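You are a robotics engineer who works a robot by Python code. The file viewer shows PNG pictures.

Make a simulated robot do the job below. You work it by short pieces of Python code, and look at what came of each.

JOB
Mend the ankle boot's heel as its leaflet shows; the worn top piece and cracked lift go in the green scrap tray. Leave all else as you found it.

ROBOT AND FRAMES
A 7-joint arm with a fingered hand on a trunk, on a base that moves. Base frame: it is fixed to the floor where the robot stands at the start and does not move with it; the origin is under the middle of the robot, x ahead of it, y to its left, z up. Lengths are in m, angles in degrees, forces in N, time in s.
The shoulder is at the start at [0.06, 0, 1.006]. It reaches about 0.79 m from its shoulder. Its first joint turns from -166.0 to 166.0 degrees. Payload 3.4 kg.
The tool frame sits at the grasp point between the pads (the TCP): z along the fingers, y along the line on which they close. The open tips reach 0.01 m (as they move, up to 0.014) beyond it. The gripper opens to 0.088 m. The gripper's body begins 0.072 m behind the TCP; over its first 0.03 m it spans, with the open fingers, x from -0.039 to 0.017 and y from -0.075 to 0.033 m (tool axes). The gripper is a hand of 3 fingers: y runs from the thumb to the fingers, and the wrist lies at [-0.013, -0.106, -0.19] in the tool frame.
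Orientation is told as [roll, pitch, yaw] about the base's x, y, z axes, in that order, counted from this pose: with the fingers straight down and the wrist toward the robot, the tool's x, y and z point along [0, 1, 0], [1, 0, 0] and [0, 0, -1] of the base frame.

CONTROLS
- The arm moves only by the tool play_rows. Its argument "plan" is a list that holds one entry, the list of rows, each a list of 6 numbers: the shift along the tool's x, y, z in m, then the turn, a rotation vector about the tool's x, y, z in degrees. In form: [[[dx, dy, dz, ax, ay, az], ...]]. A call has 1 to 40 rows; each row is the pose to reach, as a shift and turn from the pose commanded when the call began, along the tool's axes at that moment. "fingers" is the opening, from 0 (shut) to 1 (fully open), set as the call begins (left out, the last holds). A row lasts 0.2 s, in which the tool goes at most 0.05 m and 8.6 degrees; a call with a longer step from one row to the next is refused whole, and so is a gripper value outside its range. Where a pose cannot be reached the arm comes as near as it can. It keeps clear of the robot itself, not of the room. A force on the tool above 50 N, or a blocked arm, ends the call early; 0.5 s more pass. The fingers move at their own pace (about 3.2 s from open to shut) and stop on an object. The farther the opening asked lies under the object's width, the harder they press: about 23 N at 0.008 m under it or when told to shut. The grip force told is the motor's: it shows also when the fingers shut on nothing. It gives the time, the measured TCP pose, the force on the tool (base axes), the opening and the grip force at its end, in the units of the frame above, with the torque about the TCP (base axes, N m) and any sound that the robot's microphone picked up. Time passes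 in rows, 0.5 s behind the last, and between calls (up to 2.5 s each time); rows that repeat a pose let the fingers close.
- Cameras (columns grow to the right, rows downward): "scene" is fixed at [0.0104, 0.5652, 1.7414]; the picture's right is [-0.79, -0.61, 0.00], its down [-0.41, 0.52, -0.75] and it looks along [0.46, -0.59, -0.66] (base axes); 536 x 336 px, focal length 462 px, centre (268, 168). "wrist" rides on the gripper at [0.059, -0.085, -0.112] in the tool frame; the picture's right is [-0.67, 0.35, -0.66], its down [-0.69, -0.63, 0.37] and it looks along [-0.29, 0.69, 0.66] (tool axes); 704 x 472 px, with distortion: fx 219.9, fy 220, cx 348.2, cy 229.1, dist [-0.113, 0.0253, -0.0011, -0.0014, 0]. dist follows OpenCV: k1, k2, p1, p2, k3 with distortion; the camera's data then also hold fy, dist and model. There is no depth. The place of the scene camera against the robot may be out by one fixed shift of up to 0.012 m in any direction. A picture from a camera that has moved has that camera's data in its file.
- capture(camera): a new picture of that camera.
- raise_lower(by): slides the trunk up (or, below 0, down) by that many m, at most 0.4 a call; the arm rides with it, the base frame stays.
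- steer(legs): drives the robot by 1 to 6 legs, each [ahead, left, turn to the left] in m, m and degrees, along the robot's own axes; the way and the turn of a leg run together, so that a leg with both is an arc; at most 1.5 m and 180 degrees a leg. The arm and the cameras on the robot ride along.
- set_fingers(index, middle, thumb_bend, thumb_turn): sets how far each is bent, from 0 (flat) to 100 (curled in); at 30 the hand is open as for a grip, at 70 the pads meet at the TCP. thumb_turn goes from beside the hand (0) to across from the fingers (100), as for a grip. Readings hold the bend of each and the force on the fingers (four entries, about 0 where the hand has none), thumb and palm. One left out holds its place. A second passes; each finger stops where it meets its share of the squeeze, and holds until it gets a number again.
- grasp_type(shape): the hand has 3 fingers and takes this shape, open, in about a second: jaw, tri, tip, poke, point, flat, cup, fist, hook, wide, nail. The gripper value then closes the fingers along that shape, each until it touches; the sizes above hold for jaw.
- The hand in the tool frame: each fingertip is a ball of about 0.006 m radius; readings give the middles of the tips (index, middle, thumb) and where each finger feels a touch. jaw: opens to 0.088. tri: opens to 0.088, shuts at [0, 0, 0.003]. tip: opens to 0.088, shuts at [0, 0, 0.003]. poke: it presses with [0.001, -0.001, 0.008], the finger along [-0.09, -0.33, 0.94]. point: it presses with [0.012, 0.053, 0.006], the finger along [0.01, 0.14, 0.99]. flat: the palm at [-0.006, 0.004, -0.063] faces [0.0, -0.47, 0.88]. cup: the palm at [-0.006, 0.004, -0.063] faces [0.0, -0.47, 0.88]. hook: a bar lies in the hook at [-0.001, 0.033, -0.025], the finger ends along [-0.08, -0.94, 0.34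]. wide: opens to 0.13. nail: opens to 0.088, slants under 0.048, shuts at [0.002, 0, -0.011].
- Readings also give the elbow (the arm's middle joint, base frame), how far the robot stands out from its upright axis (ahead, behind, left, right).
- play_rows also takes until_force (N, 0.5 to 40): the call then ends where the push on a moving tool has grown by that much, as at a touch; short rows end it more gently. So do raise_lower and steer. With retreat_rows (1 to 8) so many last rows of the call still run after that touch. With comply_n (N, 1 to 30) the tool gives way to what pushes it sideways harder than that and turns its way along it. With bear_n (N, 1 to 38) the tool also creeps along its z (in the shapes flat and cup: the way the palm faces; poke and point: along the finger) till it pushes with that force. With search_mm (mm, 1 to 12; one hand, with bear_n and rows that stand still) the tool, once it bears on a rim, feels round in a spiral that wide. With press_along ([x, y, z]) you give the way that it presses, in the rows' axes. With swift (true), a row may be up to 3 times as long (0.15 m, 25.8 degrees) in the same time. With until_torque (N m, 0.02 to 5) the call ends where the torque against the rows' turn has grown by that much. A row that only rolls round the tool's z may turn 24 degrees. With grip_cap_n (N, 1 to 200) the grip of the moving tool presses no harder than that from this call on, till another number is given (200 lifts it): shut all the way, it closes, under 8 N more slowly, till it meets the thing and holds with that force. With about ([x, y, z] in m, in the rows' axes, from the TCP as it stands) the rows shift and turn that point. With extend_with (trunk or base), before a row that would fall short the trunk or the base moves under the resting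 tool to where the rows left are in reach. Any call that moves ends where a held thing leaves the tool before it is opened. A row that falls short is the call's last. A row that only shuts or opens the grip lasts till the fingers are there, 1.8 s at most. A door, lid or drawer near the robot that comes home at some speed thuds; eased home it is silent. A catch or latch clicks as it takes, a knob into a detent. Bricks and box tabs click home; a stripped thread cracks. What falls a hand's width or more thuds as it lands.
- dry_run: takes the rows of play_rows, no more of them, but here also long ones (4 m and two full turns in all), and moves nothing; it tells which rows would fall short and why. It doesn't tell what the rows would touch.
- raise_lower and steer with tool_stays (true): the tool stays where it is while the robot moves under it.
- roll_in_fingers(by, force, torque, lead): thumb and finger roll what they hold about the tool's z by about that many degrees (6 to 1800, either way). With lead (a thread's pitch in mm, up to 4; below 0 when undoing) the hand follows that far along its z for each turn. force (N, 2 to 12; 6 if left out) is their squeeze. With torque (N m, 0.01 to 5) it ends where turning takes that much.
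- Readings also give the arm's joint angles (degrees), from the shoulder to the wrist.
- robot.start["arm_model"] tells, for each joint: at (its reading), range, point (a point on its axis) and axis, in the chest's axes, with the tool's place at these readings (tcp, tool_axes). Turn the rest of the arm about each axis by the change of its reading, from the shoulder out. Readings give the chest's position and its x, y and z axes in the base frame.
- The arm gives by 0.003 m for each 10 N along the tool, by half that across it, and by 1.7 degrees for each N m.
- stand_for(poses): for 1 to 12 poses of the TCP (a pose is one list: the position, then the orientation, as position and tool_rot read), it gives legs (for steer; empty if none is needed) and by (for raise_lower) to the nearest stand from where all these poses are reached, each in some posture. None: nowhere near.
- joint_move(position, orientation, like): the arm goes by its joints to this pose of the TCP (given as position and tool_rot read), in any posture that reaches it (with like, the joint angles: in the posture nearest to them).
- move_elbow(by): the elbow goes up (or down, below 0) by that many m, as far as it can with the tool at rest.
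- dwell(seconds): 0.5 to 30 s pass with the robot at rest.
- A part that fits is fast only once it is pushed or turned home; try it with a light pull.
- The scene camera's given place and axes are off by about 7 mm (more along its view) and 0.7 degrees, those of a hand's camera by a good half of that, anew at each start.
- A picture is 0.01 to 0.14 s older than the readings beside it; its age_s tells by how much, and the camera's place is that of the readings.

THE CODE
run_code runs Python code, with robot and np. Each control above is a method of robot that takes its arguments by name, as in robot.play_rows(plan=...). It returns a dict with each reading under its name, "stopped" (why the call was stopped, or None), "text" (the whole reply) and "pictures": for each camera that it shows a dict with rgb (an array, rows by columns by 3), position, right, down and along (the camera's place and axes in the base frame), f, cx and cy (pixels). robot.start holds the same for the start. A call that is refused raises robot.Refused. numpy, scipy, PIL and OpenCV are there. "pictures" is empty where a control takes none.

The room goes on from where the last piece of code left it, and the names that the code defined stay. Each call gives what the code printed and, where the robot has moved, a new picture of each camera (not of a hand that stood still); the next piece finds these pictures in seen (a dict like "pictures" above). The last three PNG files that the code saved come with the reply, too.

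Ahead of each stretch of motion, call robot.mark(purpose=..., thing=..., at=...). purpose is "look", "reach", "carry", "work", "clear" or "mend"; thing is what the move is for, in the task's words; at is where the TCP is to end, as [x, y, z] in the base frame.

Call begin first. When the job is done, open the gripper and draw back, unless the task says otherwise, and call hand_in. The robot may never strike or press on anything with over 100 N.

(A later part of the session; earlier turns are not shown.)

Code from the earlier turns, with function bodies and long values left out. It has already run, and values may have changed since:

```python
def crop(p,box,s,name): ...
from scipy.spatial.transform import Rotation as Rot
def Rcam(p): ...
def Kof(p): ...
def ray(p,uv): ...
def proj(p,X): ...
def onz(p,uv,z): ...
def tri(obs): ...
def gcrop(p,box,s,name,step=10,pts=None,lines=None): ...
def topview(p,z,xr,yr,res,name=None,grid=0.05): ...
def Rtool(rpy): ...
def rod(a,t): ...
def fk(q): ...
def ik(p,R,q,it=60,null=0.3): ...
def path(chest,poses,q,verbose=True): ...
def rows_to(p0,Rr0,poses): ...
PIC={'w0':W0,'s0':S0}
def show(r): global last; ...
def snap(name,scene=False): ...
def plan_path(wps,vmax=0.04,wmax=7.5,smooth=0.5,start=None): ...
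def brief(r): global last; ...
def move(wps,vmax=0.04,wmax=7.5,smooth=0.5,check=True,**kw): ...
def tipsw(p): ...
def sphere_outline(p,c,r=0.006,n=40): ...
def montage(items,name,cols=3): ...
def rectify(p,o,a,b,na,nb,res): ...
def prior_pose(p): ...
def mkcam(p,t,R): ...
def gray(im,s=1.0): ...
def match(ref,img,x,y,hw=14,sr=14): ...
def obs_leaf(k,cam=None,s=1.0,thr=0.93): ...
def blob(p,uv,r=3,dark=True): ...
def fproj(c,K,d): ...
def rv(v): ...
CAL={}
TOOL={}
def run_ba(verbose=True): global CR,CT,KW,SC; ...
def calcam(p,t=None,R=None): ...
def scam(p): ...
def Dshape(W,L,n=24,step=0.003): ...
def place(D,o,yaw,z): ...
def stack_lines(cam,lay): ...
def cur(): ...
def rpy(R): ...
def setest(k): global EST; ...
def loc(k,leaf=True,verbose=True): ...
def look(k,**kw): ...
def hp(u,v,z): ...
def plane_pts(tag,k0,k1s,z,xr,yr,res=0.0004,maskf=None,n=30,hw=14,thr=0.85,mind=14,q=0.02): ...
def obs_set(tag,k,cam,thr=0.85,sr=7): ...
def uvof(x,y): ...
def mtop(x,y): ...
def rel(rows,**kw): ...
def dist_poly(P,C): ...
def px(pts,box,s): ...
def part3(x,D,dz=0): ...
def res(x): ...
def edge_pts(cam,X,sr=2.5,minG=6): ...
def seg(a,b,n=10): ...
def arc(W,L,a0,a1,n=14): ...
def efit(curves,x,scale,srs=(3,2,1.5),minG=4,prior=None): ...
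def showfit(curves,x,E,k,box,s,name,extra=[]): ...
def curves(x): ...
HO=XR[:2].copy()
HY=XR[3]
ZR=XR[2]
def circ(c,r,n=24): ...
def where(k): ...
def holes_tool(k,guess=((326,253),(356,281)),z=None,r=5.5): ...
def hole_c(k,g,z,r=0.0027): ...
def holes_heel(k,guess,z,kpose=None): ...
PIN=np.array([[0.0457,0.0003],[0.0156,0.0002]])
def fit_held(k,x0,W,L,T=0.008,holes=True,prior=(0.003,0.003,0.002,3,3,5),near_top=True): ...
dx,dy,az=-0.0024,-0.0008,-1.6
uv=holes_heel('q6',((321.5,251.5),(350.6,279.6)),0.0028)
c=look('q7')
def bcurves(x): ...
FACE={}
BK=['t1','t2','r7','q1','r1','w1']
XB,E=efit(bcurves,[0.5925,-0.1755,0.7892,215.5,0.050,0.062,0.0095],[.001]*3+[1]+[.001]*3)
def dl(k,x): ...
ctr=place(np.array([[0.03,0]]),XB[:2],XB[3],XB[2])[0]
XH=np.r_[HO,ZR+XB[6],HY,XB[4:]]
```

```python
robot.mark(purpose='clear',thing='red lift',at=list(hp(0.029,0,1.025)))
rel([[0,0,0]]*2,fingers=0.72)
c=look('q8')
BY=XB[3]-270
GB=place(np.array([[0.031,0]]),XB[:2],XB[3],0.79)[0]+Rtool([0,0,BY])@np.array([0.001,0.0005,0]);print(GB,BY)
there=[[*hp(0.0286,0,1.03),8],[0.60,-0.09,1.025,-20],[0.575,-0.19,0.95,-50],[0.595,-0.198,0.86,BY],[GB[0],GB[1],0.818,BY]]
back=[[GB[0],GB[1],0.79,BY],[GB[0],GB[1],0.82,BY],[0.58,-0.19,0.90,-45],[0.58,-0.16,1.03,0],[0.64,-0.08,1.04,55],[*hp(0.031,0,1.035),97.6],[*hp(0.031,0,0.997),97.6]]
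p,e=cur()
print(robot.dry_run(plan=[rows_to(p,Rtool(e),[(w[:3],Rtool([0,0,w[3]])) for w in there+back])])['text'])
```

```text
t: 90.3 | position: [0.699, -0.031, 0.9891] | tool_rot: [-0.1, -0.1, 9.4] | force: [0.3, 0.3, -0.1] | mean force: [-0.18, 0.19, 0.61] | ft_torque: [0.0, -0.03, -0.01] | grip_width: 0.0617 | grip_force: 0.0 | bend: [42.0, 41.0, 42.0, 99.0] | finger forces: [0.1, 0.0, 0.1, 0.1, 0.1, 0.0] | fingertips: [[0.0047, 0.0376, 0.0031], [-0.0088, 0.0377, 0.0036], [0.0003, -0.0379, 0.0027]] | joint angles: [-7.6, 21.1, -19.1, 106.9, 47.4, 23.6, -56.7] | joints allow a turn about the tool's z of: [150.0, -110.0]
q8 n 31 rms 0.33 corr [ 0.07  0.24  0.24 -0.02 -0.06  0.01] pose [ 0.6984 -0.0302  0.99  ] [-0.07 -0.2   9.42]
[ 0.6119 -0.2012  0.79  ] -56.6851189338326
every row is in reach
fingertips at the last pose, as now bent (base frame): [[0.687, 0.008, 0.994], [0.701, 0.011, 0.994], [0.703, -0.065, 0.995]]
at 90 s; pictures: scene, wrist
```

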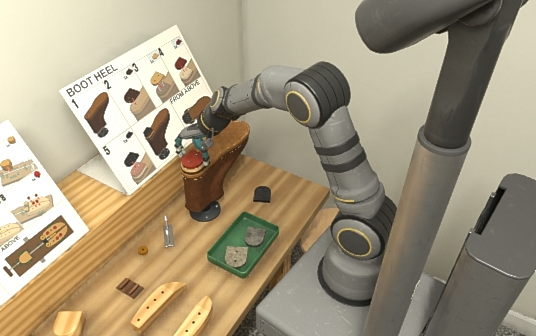

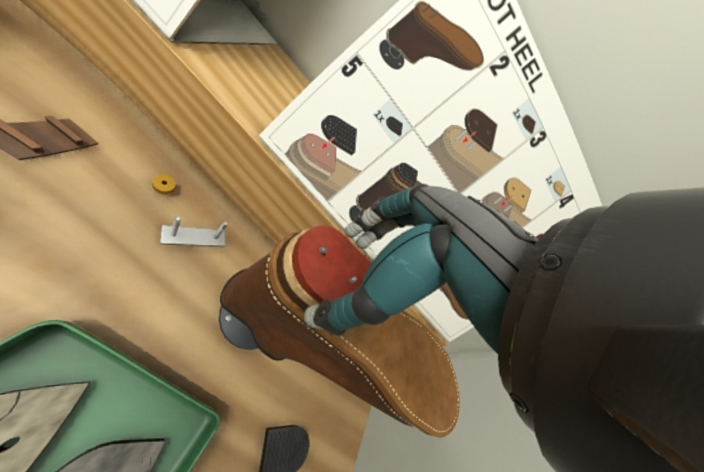

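```python
robot.mark(purpose='reach',thing='new black top piece',at=list(GB))
move(there,vmax=0.035,smooth=0.35,fingers=0.86)
c=look('b1',leaf=False)
gcrop(c,(250,210,400,360),7,'a.png',**dl('b1',XB))
crop(PIC['sb1'],(170,110,330,270),6,'b.png')
```

```text
t: 93.9 | position: [0.6115, -0.1996, 0.8184] | tool_rot: [-0.1, 0.1, -56.6] | force: [-0.4, -0.4, 0.6] | ft_torque: [0.03, 0.02, -0.02] | grip_width: 0.0747 | grip_force: 0.0 | bend: [36.0, 36.0, 37.0, 98.0] | finger forces: [0.0, 0.1, 0.0, 0.1, 0.1, 0.0] | fingertips: [[0.0055, 0.0433, 0.0031], [-0.0096, 0.0423, 0.0032], [-0.0003, -0.0446, 0.0013]] | joint angles: [-16.3, 51.2, -39.3, 114.8, -18.0, -3.5, 70.6] | joints allow a turn about the tool's z of: [150.0, -360.0]
b1 n 0 rms 0.00 corr [0. 0. 0. 0. 0. 0.] pose [ 0.6118 -0.2001  0.8185] [ -0.09   0.11 -56.58]
at 94 s; pictures: scene, wrist, a.png, b.png
```

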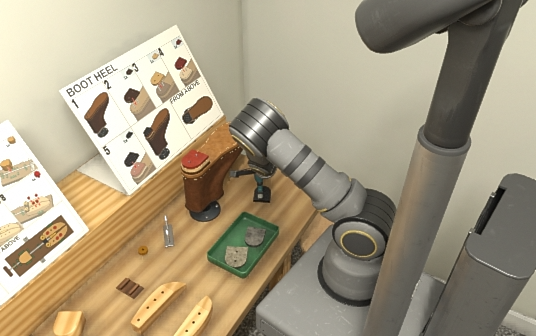

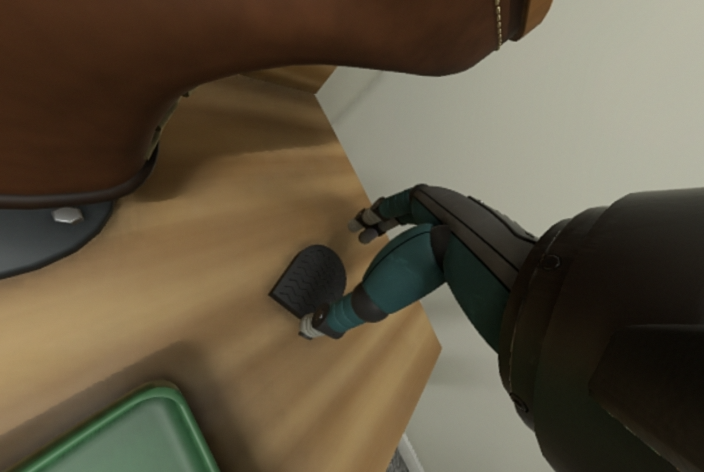

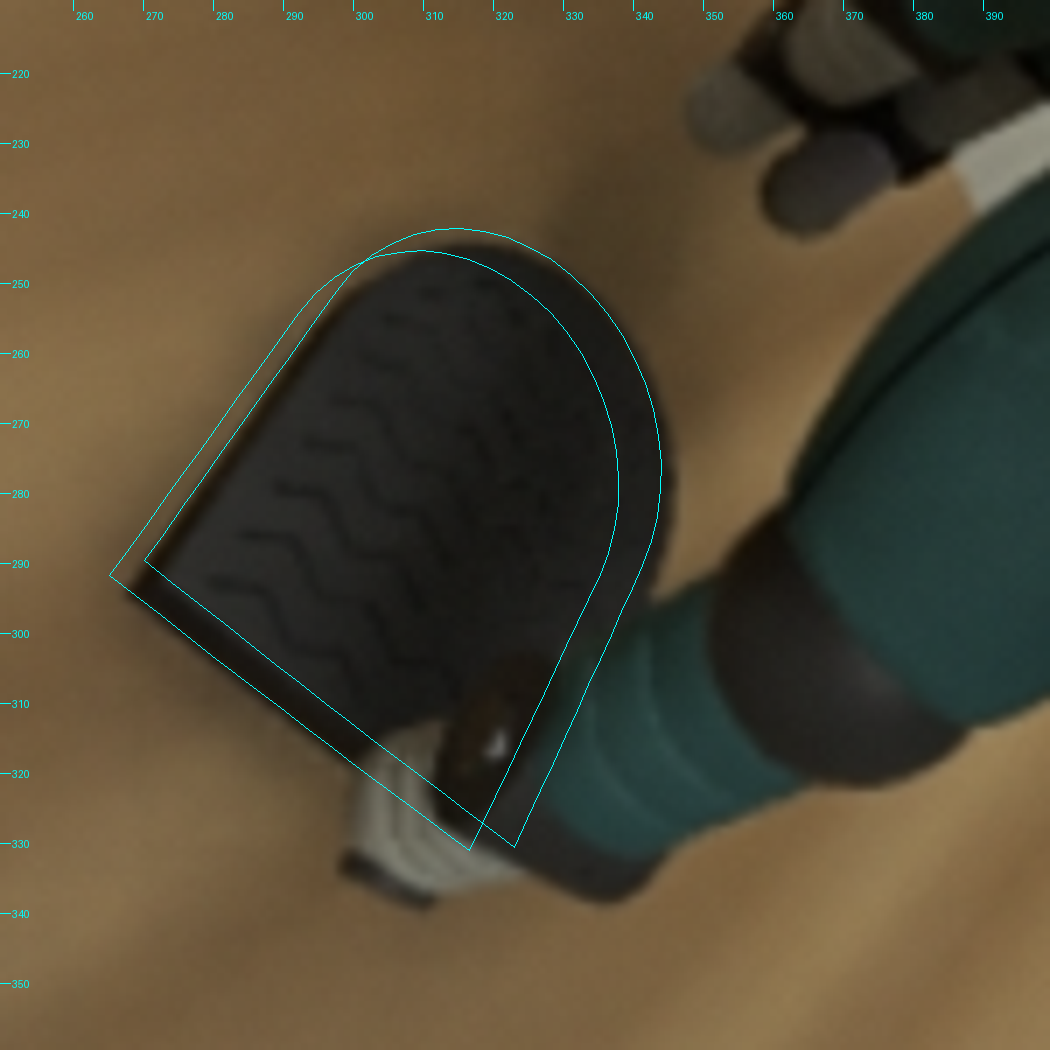

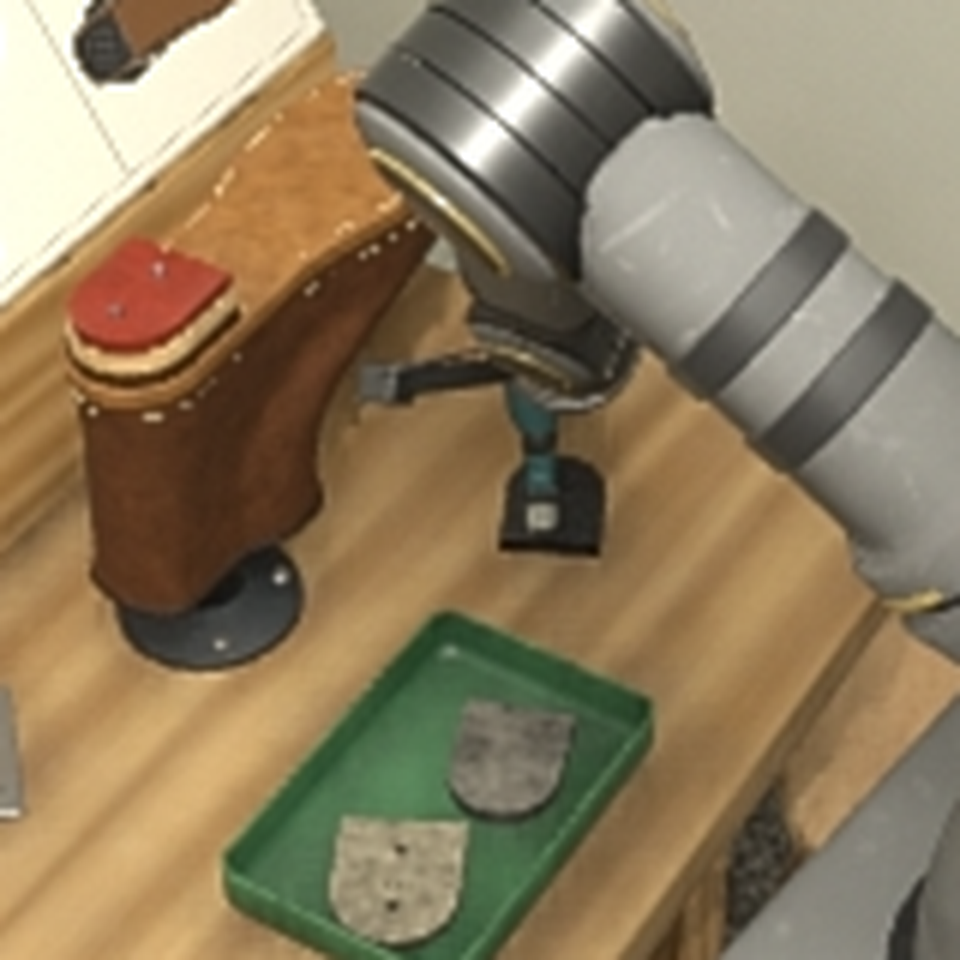

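```python
BW,BLn,BT=0.050,0.0618,0.0082
def bpose(x):
    R=Rot.from_euler('xyz',x[3:6],degrees=True).as_matrix()@np.array([[0,-1,0],[1,0,0],[0,0,1.]])
    return lambda D,dz=0:np.array(x[:3])+np.c_[np.atleast_2d(D)-[0.031,0],np.full(len(np.atleast_2d(D)),dz)]@R.T
def fit_black(k,x0,prior=(0.005,0.005,0.001,.3,.3,5),held=False,srs=(3,2,1.5),name='a.png'):
    CAL['_t']=calcam(PIC[k],np.zeros(3),np.eye(3));W,L,T=BW,BLn,BT
    def cv(x):
        P=bpose(x)
        out=[P(seg([0.003,-W/2],[0.036,-W/2],14),T),P(seg([0,-0.022],[0,-0.006 if held else -0.002],10),T),P(arc(W,L,-62,-25 if held else 0,10)),P(arc(W,L,38 if held else 0,88,12))]
        return [('_t',o) for o in out]
    x,E=efit(cv,x0,[.001]*3+[1]*3,prior=np.array(prior),srs=srs,minG=2.5)
    p=dict(CAL['_t']);p['rgb']=(255*(p['rgb']/255.)**0.6).astype(np.uint8);CAL['_u']=p
    gcrop(p,(250,205,400,355),7,name,lines=[proj(p,bpose(x)(Dshape(W,L),d)) for d in (0,T)],pts=np.concatenate([e for e in E if len(e)]))
    return x
xb=fit_black('b1',[-0.0045,0.0005,0.0306,0,0,0])
```

```text
fit [-0.00349, -0.00049, 0.02952, -0.19716, 0.05216, 0.04854] rms 0.10 n [14, 10, 10, 12] sd [0.0001 0.0002 0.0004 0.3387 0.2831 0.2274]
at 94 s; pictures: a.png
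```

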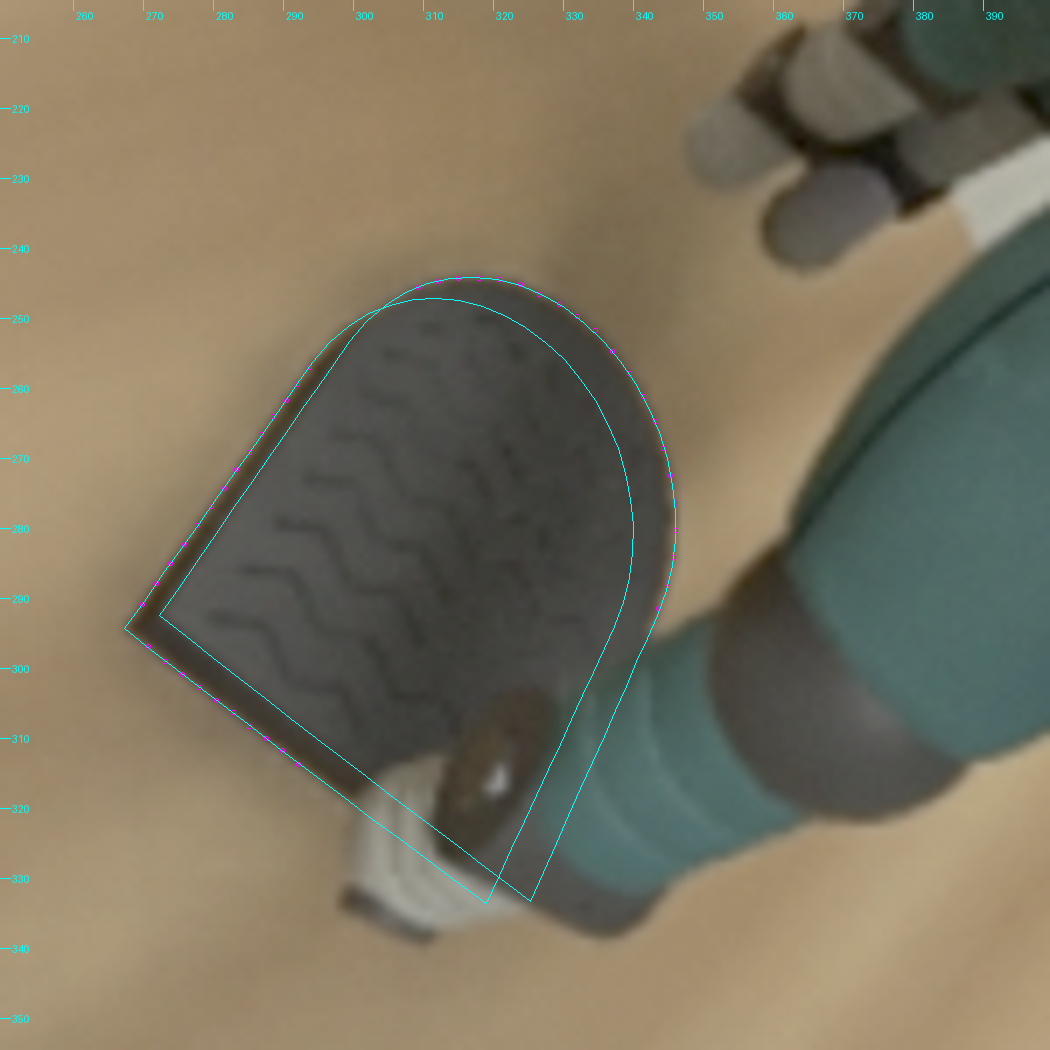

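```python
dx,dy=-0.0022,0.0003
rel([[dx*min(1,z/0.008),dy,z,-0.5*min(1,z/0.008),0,0] for z in (0.003,0.008,0.013,0.018,0.022,0.025,0.028,0.031)],until_force=3,fingers=0.82)
c=look('b2',leaf=False)
xb=fit_black('b2',[-0.001,-0.0008,0.0024,0.5,0,0],srs=(4,2,1.5),held=True)
```

```text
t: 96.3 | position: [0.6118, -0.2035, 0.7886] | tool_rot: [-0.1, -0.6, -56.4] | force: [-0.5, 0.1, 1.0] | ft_torque: [-0.02, -0.01, -0.02] | grip_width: 0.0711 | grip_force: 0.1 | bend: [37.0, 37.0, 38.0, 98.0] | finger forces: [0.0, 1.1, 0.0, 0.0, 0.0, 0.0] | fingertips: [[0.0046, 0.0419, 0.0025], [-0.0085, 0.0416, 0.0031], [0.0002, -0.0432, 0.0019]] | touch: [-, [-0.0065, 0.0427, 0.0104], -] | joint angles: [-17.0, 57.9, -39.4, 113.0, -14.8, -7.2, 71.8] | joints allow a turn about the tool's z of: [150.0, -360.0] | stopped in row 8: the force on the tool changed by as much as was asked; the commanded pose now lies on the row's line, as far along as the tool got
b2 n 0 rms 0.00 corr [0. 0. 0. 0. 0. 0.] pose [ 0.6114 -0.2025  0.7894] [ -0.08  -0.6  -56.48]
fit [-0.00183, -0.00119, 0.00145, 0.36664, 0.06691, 0.12305] rms 0.17 n [14, 10, 10, 7] sd [0.0001 0.0003 0.0004 0.3242 0.2768 0.2205]
at 96 s; pictures: scene, wrist, a.png
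```

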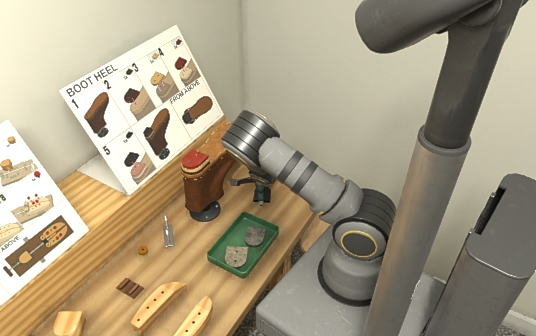

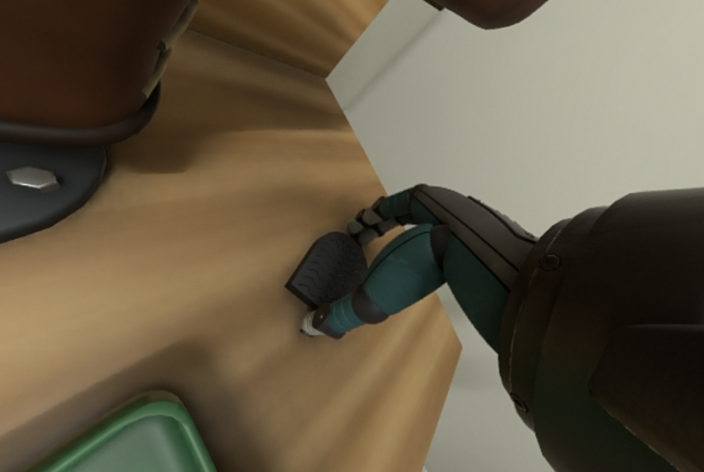

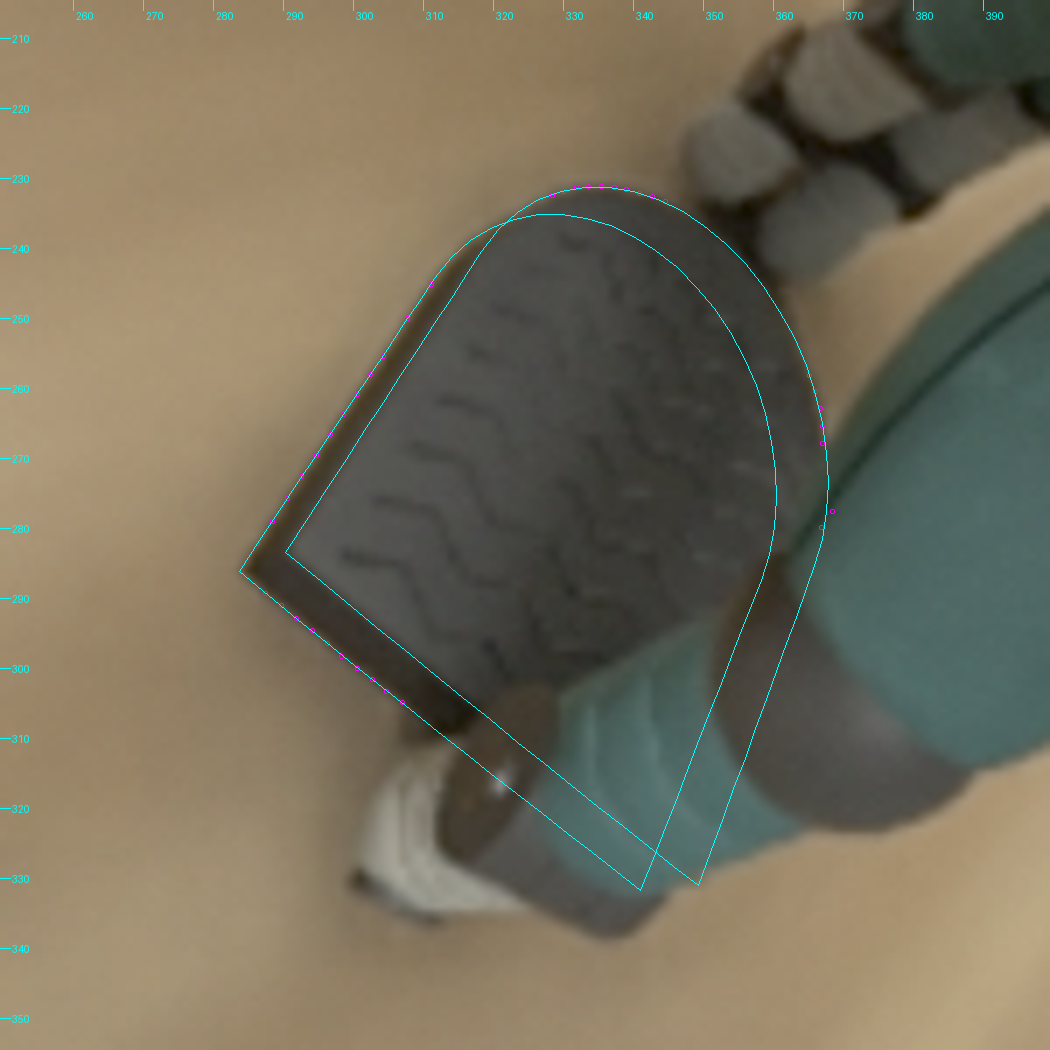

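```python
rel([[0,0,0]]*6,fingers=0.45,grip_cap_n=7,bear_n=4)
c=look('b3',leaf=False)
xb3=fit_black('b3',xb,held=True,prior=(0.005,0.005,0.001,1,1,5))
robot.mark(purpose='carry',thing='new black top piece',at=list(hp(0.031,0,1.0)))
rel([[0,0,-d] for d in (0.003,0.008,0.014,0.018)])
c=look('b4',leaf=False)
xb4=fit_black('b4',xb3,held=True,prior=(0.005,0.005,0.001,1,2,5),name='b.png')
```

```text
t: 98.3 | position: [0.6118, -0.2031, 0.7888] | tool_rot: [0.0, -0.5, -56.4] | force: [-0.1, -0.5, 2.4] | mean force: [-0.1, 0.13, 3.62] | ft_torque: [0.01, 0.03, 0.0] | grip_width: 0.056 | grip_force: 6.9 | bend: [44.0, 44.0, 45.0, 99.0] | finger forces: [4.6, 3.1, 0.0, 0.0, 8.1, 0.0] | fingertips: [[0.0051, 0.0339, 0.0035], [-0.0105, 0.0346, 0.0036], [-0.0001, -0.0352, 0.0018]] | touch: [[0.0046, 0.0303, 0.0038], [-0.007, 0.0331, 0.0082], [0.0004, -0.0327, 0.0041]] | joint angles: [-16.8, 57.8, -39.3, 113.0, -14.9, -7.1, 71.7] | joints allow a turn about the tool's z of: [150.0, -360.0]
b3 n 0 rms 0.00 corr [0. 0. 0. 0. 0. 0.] pose [ 0.6115 -0.2022  0.7896] [ -0.01  -0.49 -56.47]
fit [-0.00214, 0.00098, 0.00151, 0.18279, 0.43176, -0.24767] rms 0.24 n [14, 10, 10, 10] sd [0.0002 0.0004 0.0006 0.5504 0.5093 0.2387]
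t: 99.6 | position: [0.6118, -0.2016, 0.8058] | tool_rot: [-0.1, -0.5, -56.4] | force: [0.0, 0.8, -0.1] | ft_torque: [0.0, 0.01, 0.0] | grip_width: 0.0555 | grip_force: 6.8 | bend: [44.0, 44.0, 45.0, 99.0] | finger forces: [4.8, 2.0, 0.1, 0.1, 6.9, 0.1] | fingertips: [[0.0051, 0.0339, 0.0035], [-0.0094, 0.0346, 0.003], [-0.0001, -0.0352, 0.0018]] | touch: [[0.005, 0.031, 0.003], [-0.0088, 0.0305, 0.0032], [-0.0001, -0.0318, 0.002]] | joint angles: [-16.9, 54.2, -39.7, 114.3, -16.0, -5.6, 70.6] | joints allow a turn about the tool's z of: [150.0, -360.0]
b4 n 0 rms 0.00 corr [0. 0. 0. 0. 0. 0.] pose [ 0.6114 -0.2017  0.8062] [ -0.07  -0.5  -56.42]
fit [-0.00202, 0.00102, 0.00157, 0.14923, 0.90621, -0.01224] rms 0.26 n [14, 10, 10, 12] sd [0.0002 0.0004 0.0006 0.5494 0.5468 0.2449]
at 100 s; pictures: scene, wrist, a.png, b.png
```

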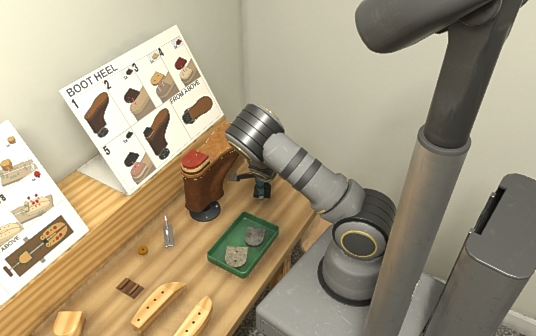

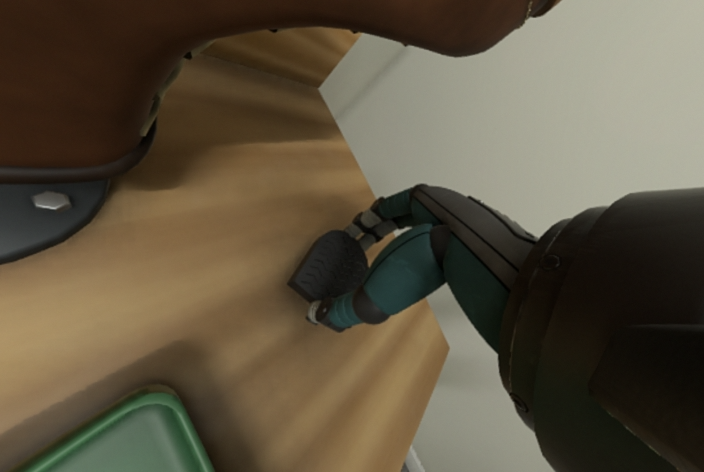

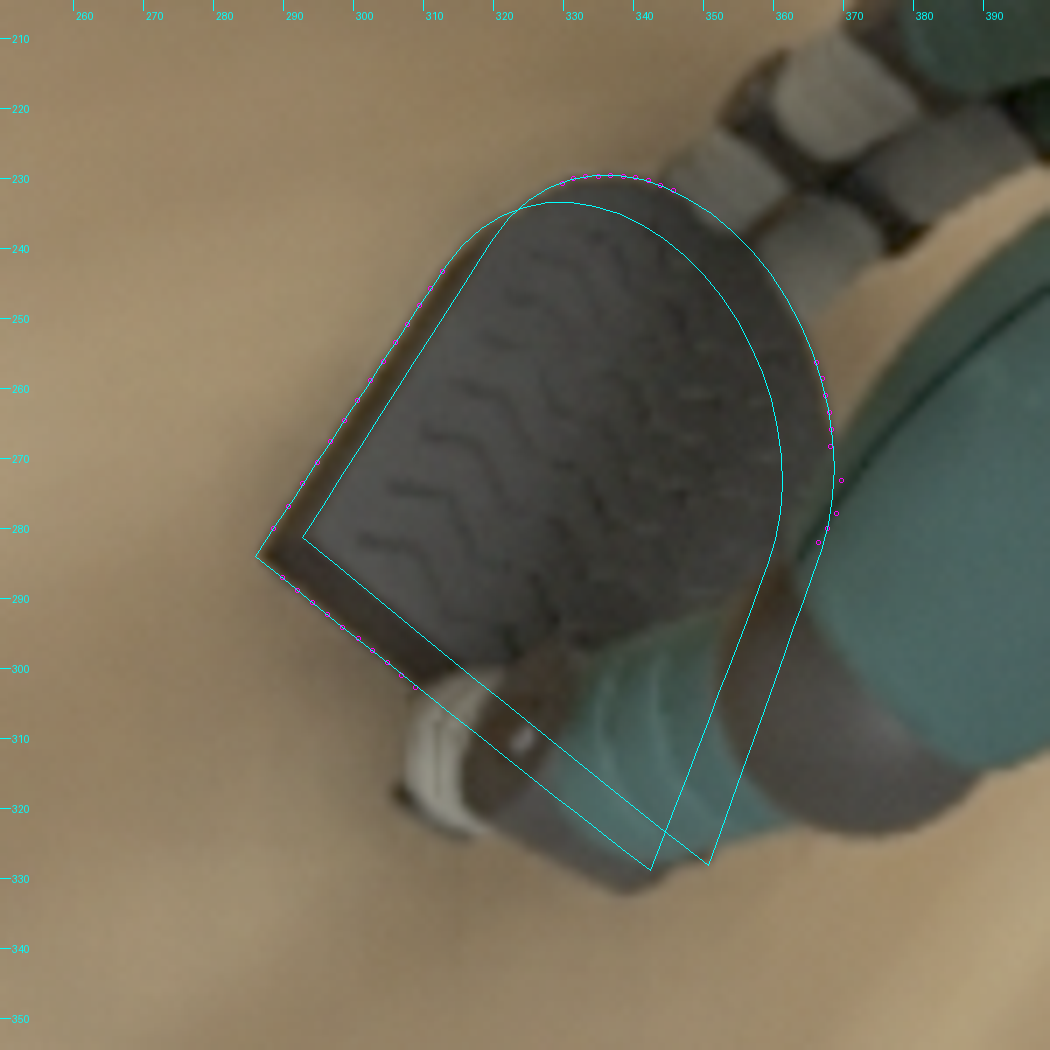

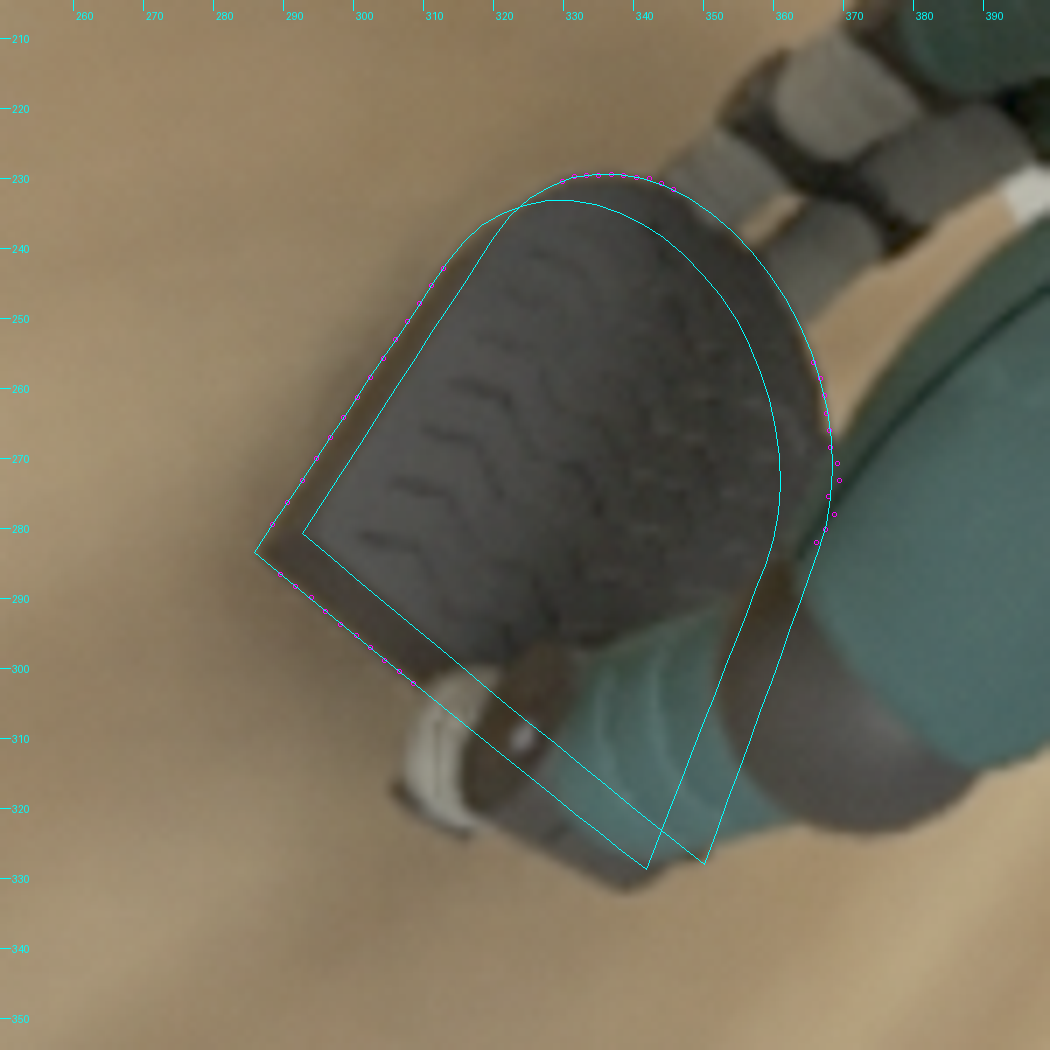

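```python
FY=97.5
T_=hp(0.0307,0.0002,1.03)-Rtool([0,0,FY])@np.array([xb4[0],xb4[1],0])
wp=[[0.605,-0.20,0.84,-55],[0.575,-0.185,0.92,-38],[0.575,-0.15,1.025,5],[0.63,-0.08,1.045,55],[T_[0],T_[1],1.045,0,-0.3,FY],[*T_,0,-0.3,FY]]
move(wp,vmax=0.03,wmax=7,smooth=0.5)
c=look('b5',leaf=False);where('b5')
xb5=fit_black('b5',xb4,held=True,prior=(0.005,0.005,0.001,1,2,5),name='b.png')
gcrop(c,(230,205,400,375),6,'a.png',lines=[proj(c,place(Dshape(0.0517,0.0627),HO,HY,ZR))]+[proj(c,circ(hp(u,v,ZR+0.004),0.0015)) for u,v in PIN])
```

```text
t: 106.0 | position: [0.6956, -0.0299, 1.0298] | tool_rot: [-0.2, 0.0, 97.3] | force: [0.5, 0.1, -1.2] | ft_torque: [-0.01, 0.0, 0.01] | grip_width: 0.0562 | grip_force: 6.9 | bend: [44.0, 44.0, 45.0, 99.0] | finger forces: [5.2, 2.3, 0.0, 0.1, 7.1, 0.0] | fingertips: [[0.0044, 0.0336, 0.0033], [-0.0091, 0.0342, 0.0034], [-0.0001, -0.0352, 0.0018]] | touch: [[0.0029, 0.0304, 0.0031], [-0.0078, 0.0296, 0.0026], [-0.0004, -0.0311, 0.0032]] | joint angles: [44.2, 70.6, 79.9, 53.5, -31.4, 92.2, -86.9] | joints allow a turn about the tool's z of: [230.0, -20.0]
b5 n 0 rms 0.00 corr [0. 0. 0. 0. 0. 0.] pose [ 0.6955 -0.0302  1.0301] [-0.1  -0.04 97.26]
tcp u,v [ 0.0286 -0.0027] z 1.0301 yaw-HY 89.47
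fit [-0.00252, 0.00139, 0.00236, -0.93575, 2.06608, 0.3772] rms 0.34 n [14, 10, 10, 11] sd [0.0002 0.0005 0.0007 0.7567 0.6241 0.3067]
at 106 s; pictures: scene, wrist, b.png, a.png
```

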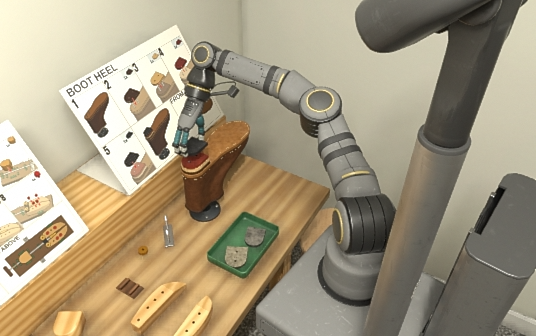

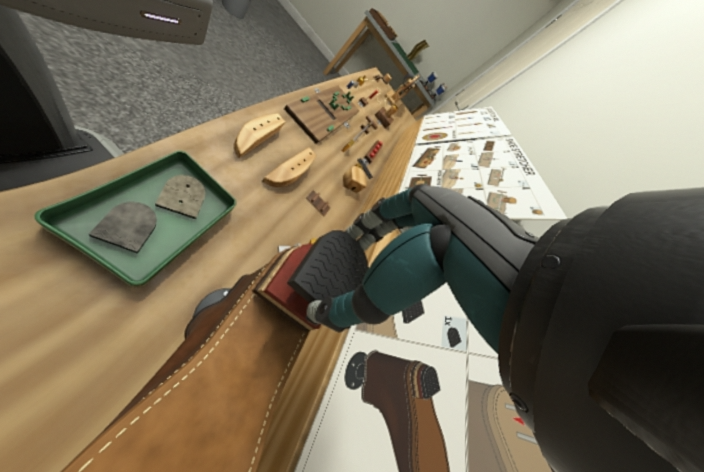

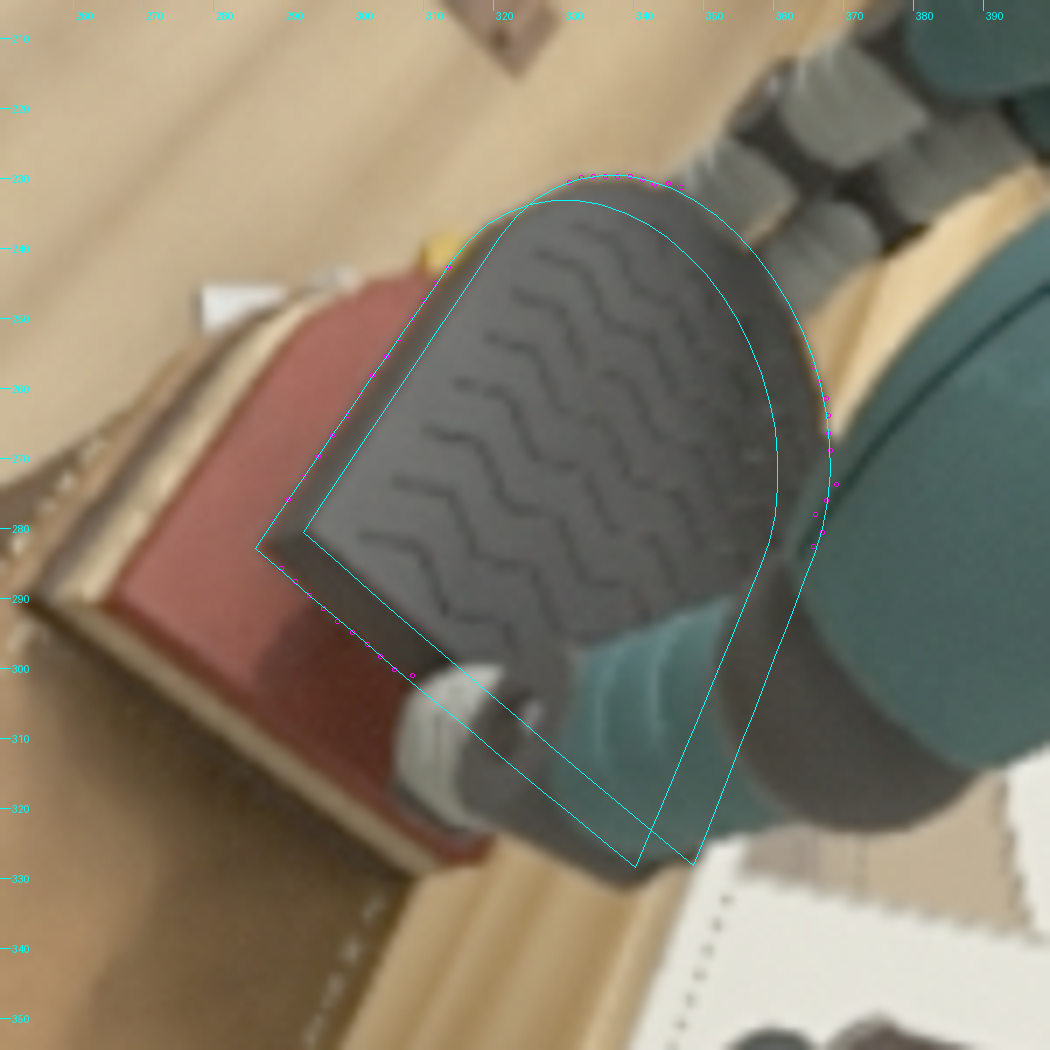

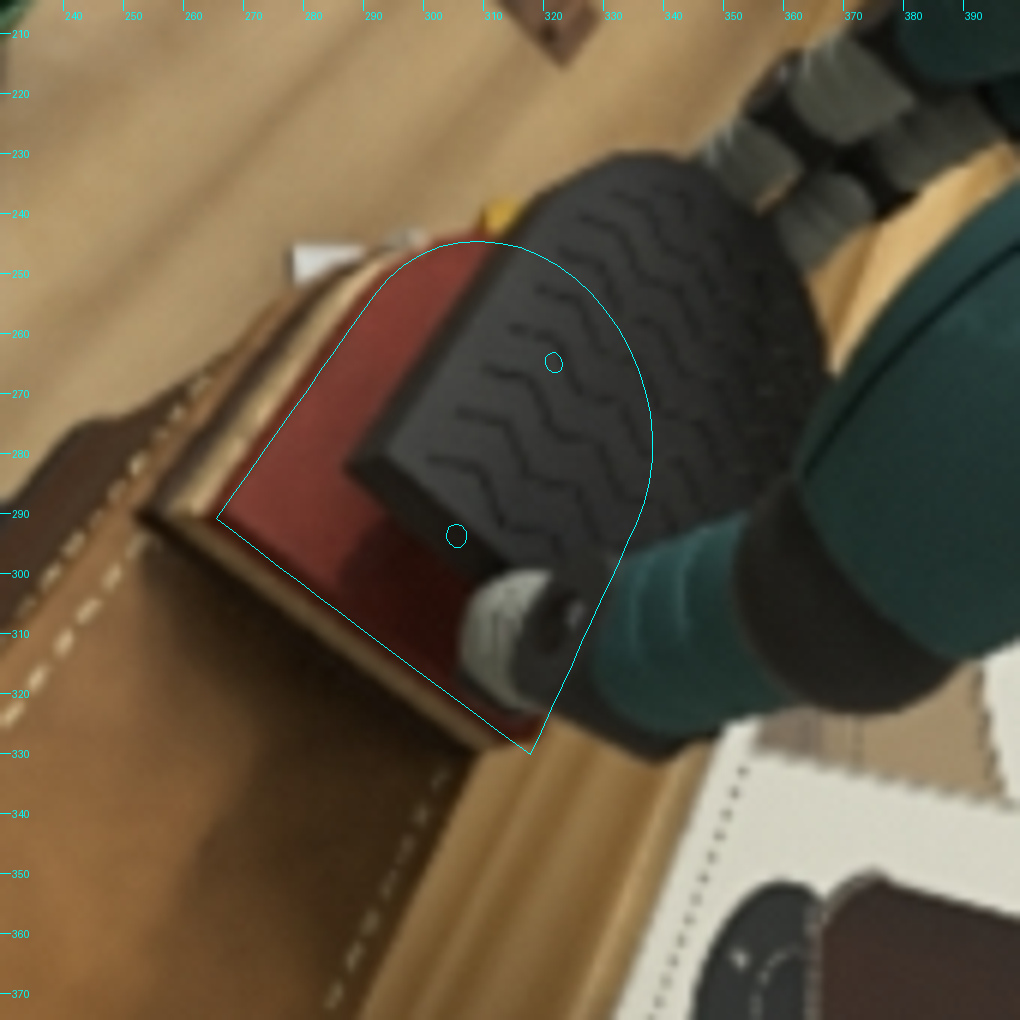

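```python
c=loc('b5');where('b5')
def gam(p,g=0.6):
    q=dict(p);q['rgb']=(255*(p['rgb']/255.)**g).astype(np.uint8);return q
LAY=[(0.052,0.063,ZR),(0.054,0.064,ZR-.008),(0.056,0.065,ZR-.016)]
def lay_lines(c): return [proj(c,place(Dshape(W,L),HO,HY,z-d)) for W,L,z in LAY for d in (0,0.008)]
gcrop(gam(c),(240,230,340,340),9,'a.png',lines=lay_lines(c))
gcrop(gam(CAL['q1']),(60,45,235,185),6,'b.png',lines=lay_lines(CAL['q1']))
gcrop(gam(CAL['q8']),(265,215,380,335),8,'c.png',lines=lay_lines(CAL['q8']))
```

```text
b5 n 11 rms 0.68 corr [ 0.83 -1.98  0.06  0.01 -0.   -0.06] pose [ 0.6963 -0.0322  1.0301] [-0.1  -0.06 97.2 ]
tcp u,v [ 0.0265 -0.0021] z 1.0301 yaw-HY 89.41
at 106 s; pictures: a.png, b.png, c.png
```

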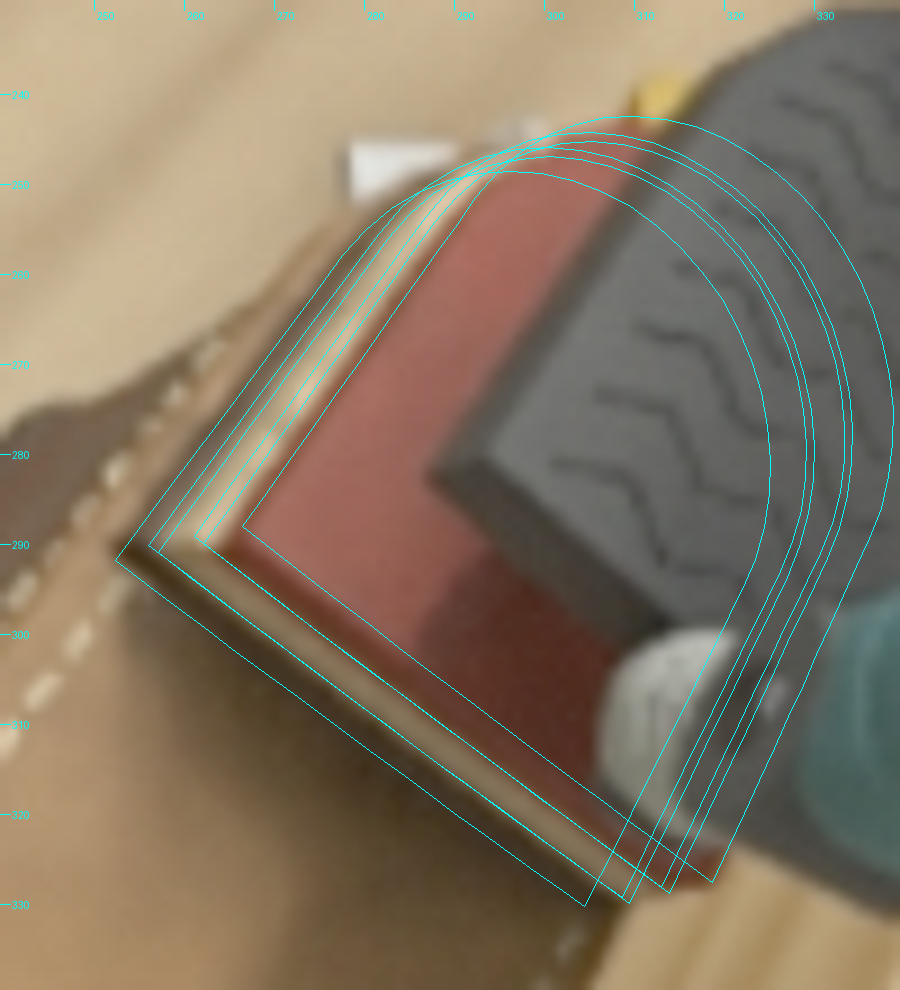

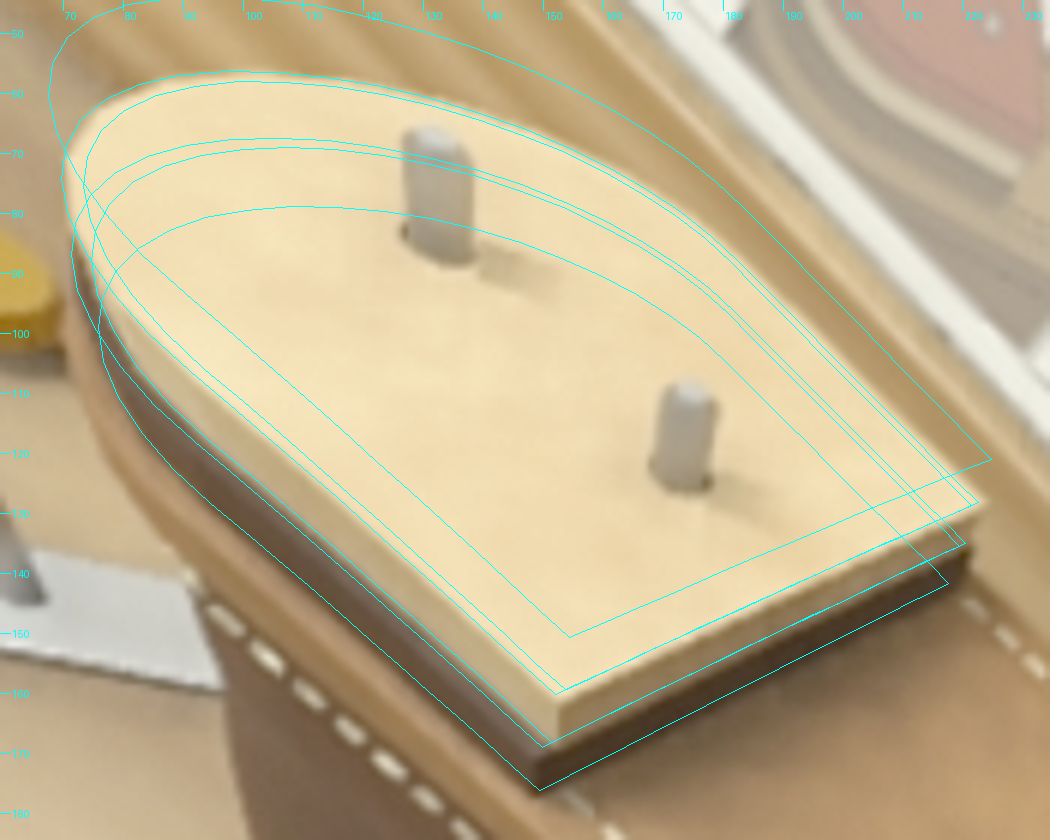

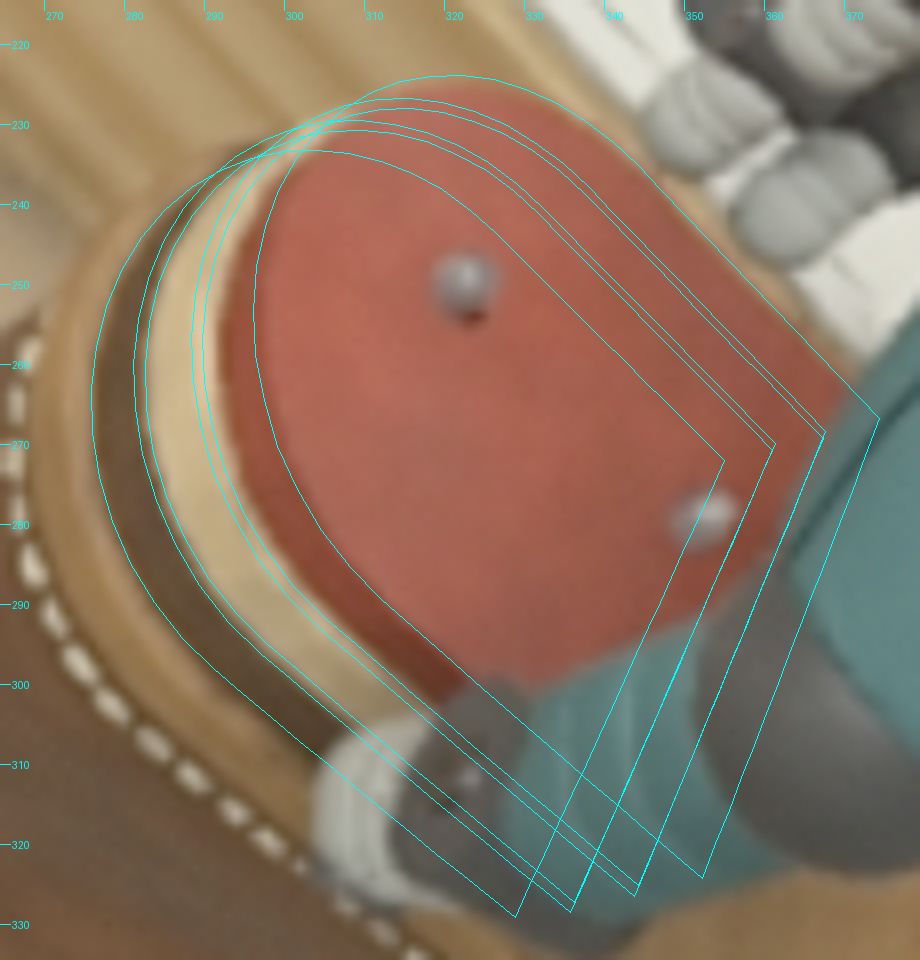

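```python
def stack_fit(k,name=None):
    def cv(x):
        P=lambda D,z:place(D,HO+Rtool([0,0,HY])[:2,:2]@x[:2],HY+x[2],z)
        return [(k,P(seg([0,-0.024],[0,0.0 if TOOL[k][0][2]<1.015 and k[0]=='b' else 0.02],14),ZR-0.016)),(k,P(seg([0.003,-0.027],[0.035,-0.027],14),ZR-0.016)),(k,P(seg([0.003,-0.028],[0.03,-0.028],10),ZR-0.024))]
    x,E=efit(cv,[0,0,0],[.001,.001,1],srs=(2,1.5),minG=3)
    return x
for k in ['q1','q3','b5']:stack_fit(k)
def black_err(k,x):
    t,R=TOOL[k];H=bpose(x)(np.array([[0.046,0],[0.016,0]]),BT)@R.T+t
    uv=np.array([uvof(h[0],h[1]) for h in H]);print('holes uv',(uv*1e3).round(2).tolist(),'z',H[:,2],'pin-hole',((PIN-uv)*1e3).round(2).tolist(),'tilt',np.degrees((R@Rot.from_euler('xyz',x[3:6],degrees=True).as_matrix())[:2,2]));return PIN-uv
black_err('b5',xb4);black_err('b5',xb5)
dx,dy,az=0.0,0.0024,-0.5
rel([[dx*f,dy*f,z,0,-0.5*f,az*f] for f,z in ((0.4,0.003),(0.8,0.009),(1,0.016),(1,0.021),(1,0.024))])
c=look('b6');where('b6')
xb6=fit_black('b6',xb4,held=True,prior=(0.005,0.005,0.0005,.5,1,5),name='b.png');black_err('b6',xb6);stack_fit('b6')
gcrop(gam(c),(250,220,350,340),8,'a.png',lines=lay_lines(c))
```

```text
fit [-0.00075, -0.00039, 0.19901] rms 0.46 n [14, 14, 9] sd [0.0001 0.0001 0.193 ]
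fit [-0.00064, -0.00043, 0.21965] rms 0.46 n [14, 14, 7] sd [0.0001 0.0001 0.1764]
fit [-9e-05, -0.00052, -0.09762] rms 0.40 n [14, 14, 10] sd [0.0001 0.0001 0.2435]
holes uv [[42.48, -0.04], [12.49, -0.34]] z [1.0204 1.0204] pin-hole [[3.22, 0.34], [3.11, 0.54]] tilt [-0.7862 -0.1938]
holes uv [[43.01, 0.42], [13.01, -0.11]] z [1.0199 1.0193] pin-hole [[2.69, -0.12], [2.59, 0.31]] tilt [-2.0679  0.7518]
t: 107.4 | position: [0.6952, -0.0264, 1.0054] | tool_rot: [-0.5, -0.3, 97.8] | force: [-0.6, 0.2, -1.1] | ft_torque: [0.0, 0.0, 0.0] | grip_width: 0.0565 | grip_force: 7.5 | bend: [44.0, 44.0, 44.0, 99.0] | finger forces: [5.1, 2.0, 0.0, 0.1, 6.9, 0.0] | fingertips: [[0.0046, 0.0339, 0.0027], [-0.0091, 0.0342, 0.0034], [-0.0001, -0.0357, 0.0029]] | touch: [[0.0047, 0.03, 0.0027], [-0.0068, 0.0298, 0.0033], [-0.0004, -0.031, 0.0029]] | joint angles: [45.9, 72.1, 79.0, 57.7, -31.8, 88.5, -87.9] | joints allow a turn about the tool's z of: [240.0, -30.0]
b6 n 9 rms 0.66 corr [ 0.39 -1.4  -0.57  0.03  0.02 -0.07] pose [ 0.6947 -0.0282  1.0058] [-0.46 -0.34 97.69]
tcp u,v [ 0.0307 -0.0032] z 1.0058 yaw-HY 89.9
fit [-0.00196, 0.00084, 0.00176, -0.25274, 2.02593, -0.67132] rms 0.29 n [13, 10, 10, 9] sd [0.0001 0.0003 0.0004 0.4607 0.5743 0.2447]
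holes uv [[46.63, -1.6], [16.63, -1.3]] z [0.9961 0.9958] pin-hole [[-0.93, 1.9], [-1.03, 1.5]] tilt [-1.6315  0.35  ]
fit [-9e-05, -0.00031, -0.11268] rms 0.39 n [14, 14, 10] sd [0.0001 0.0002 0.3307]
at 107 s; pictures: scene, wrist, b.png, a.png
```

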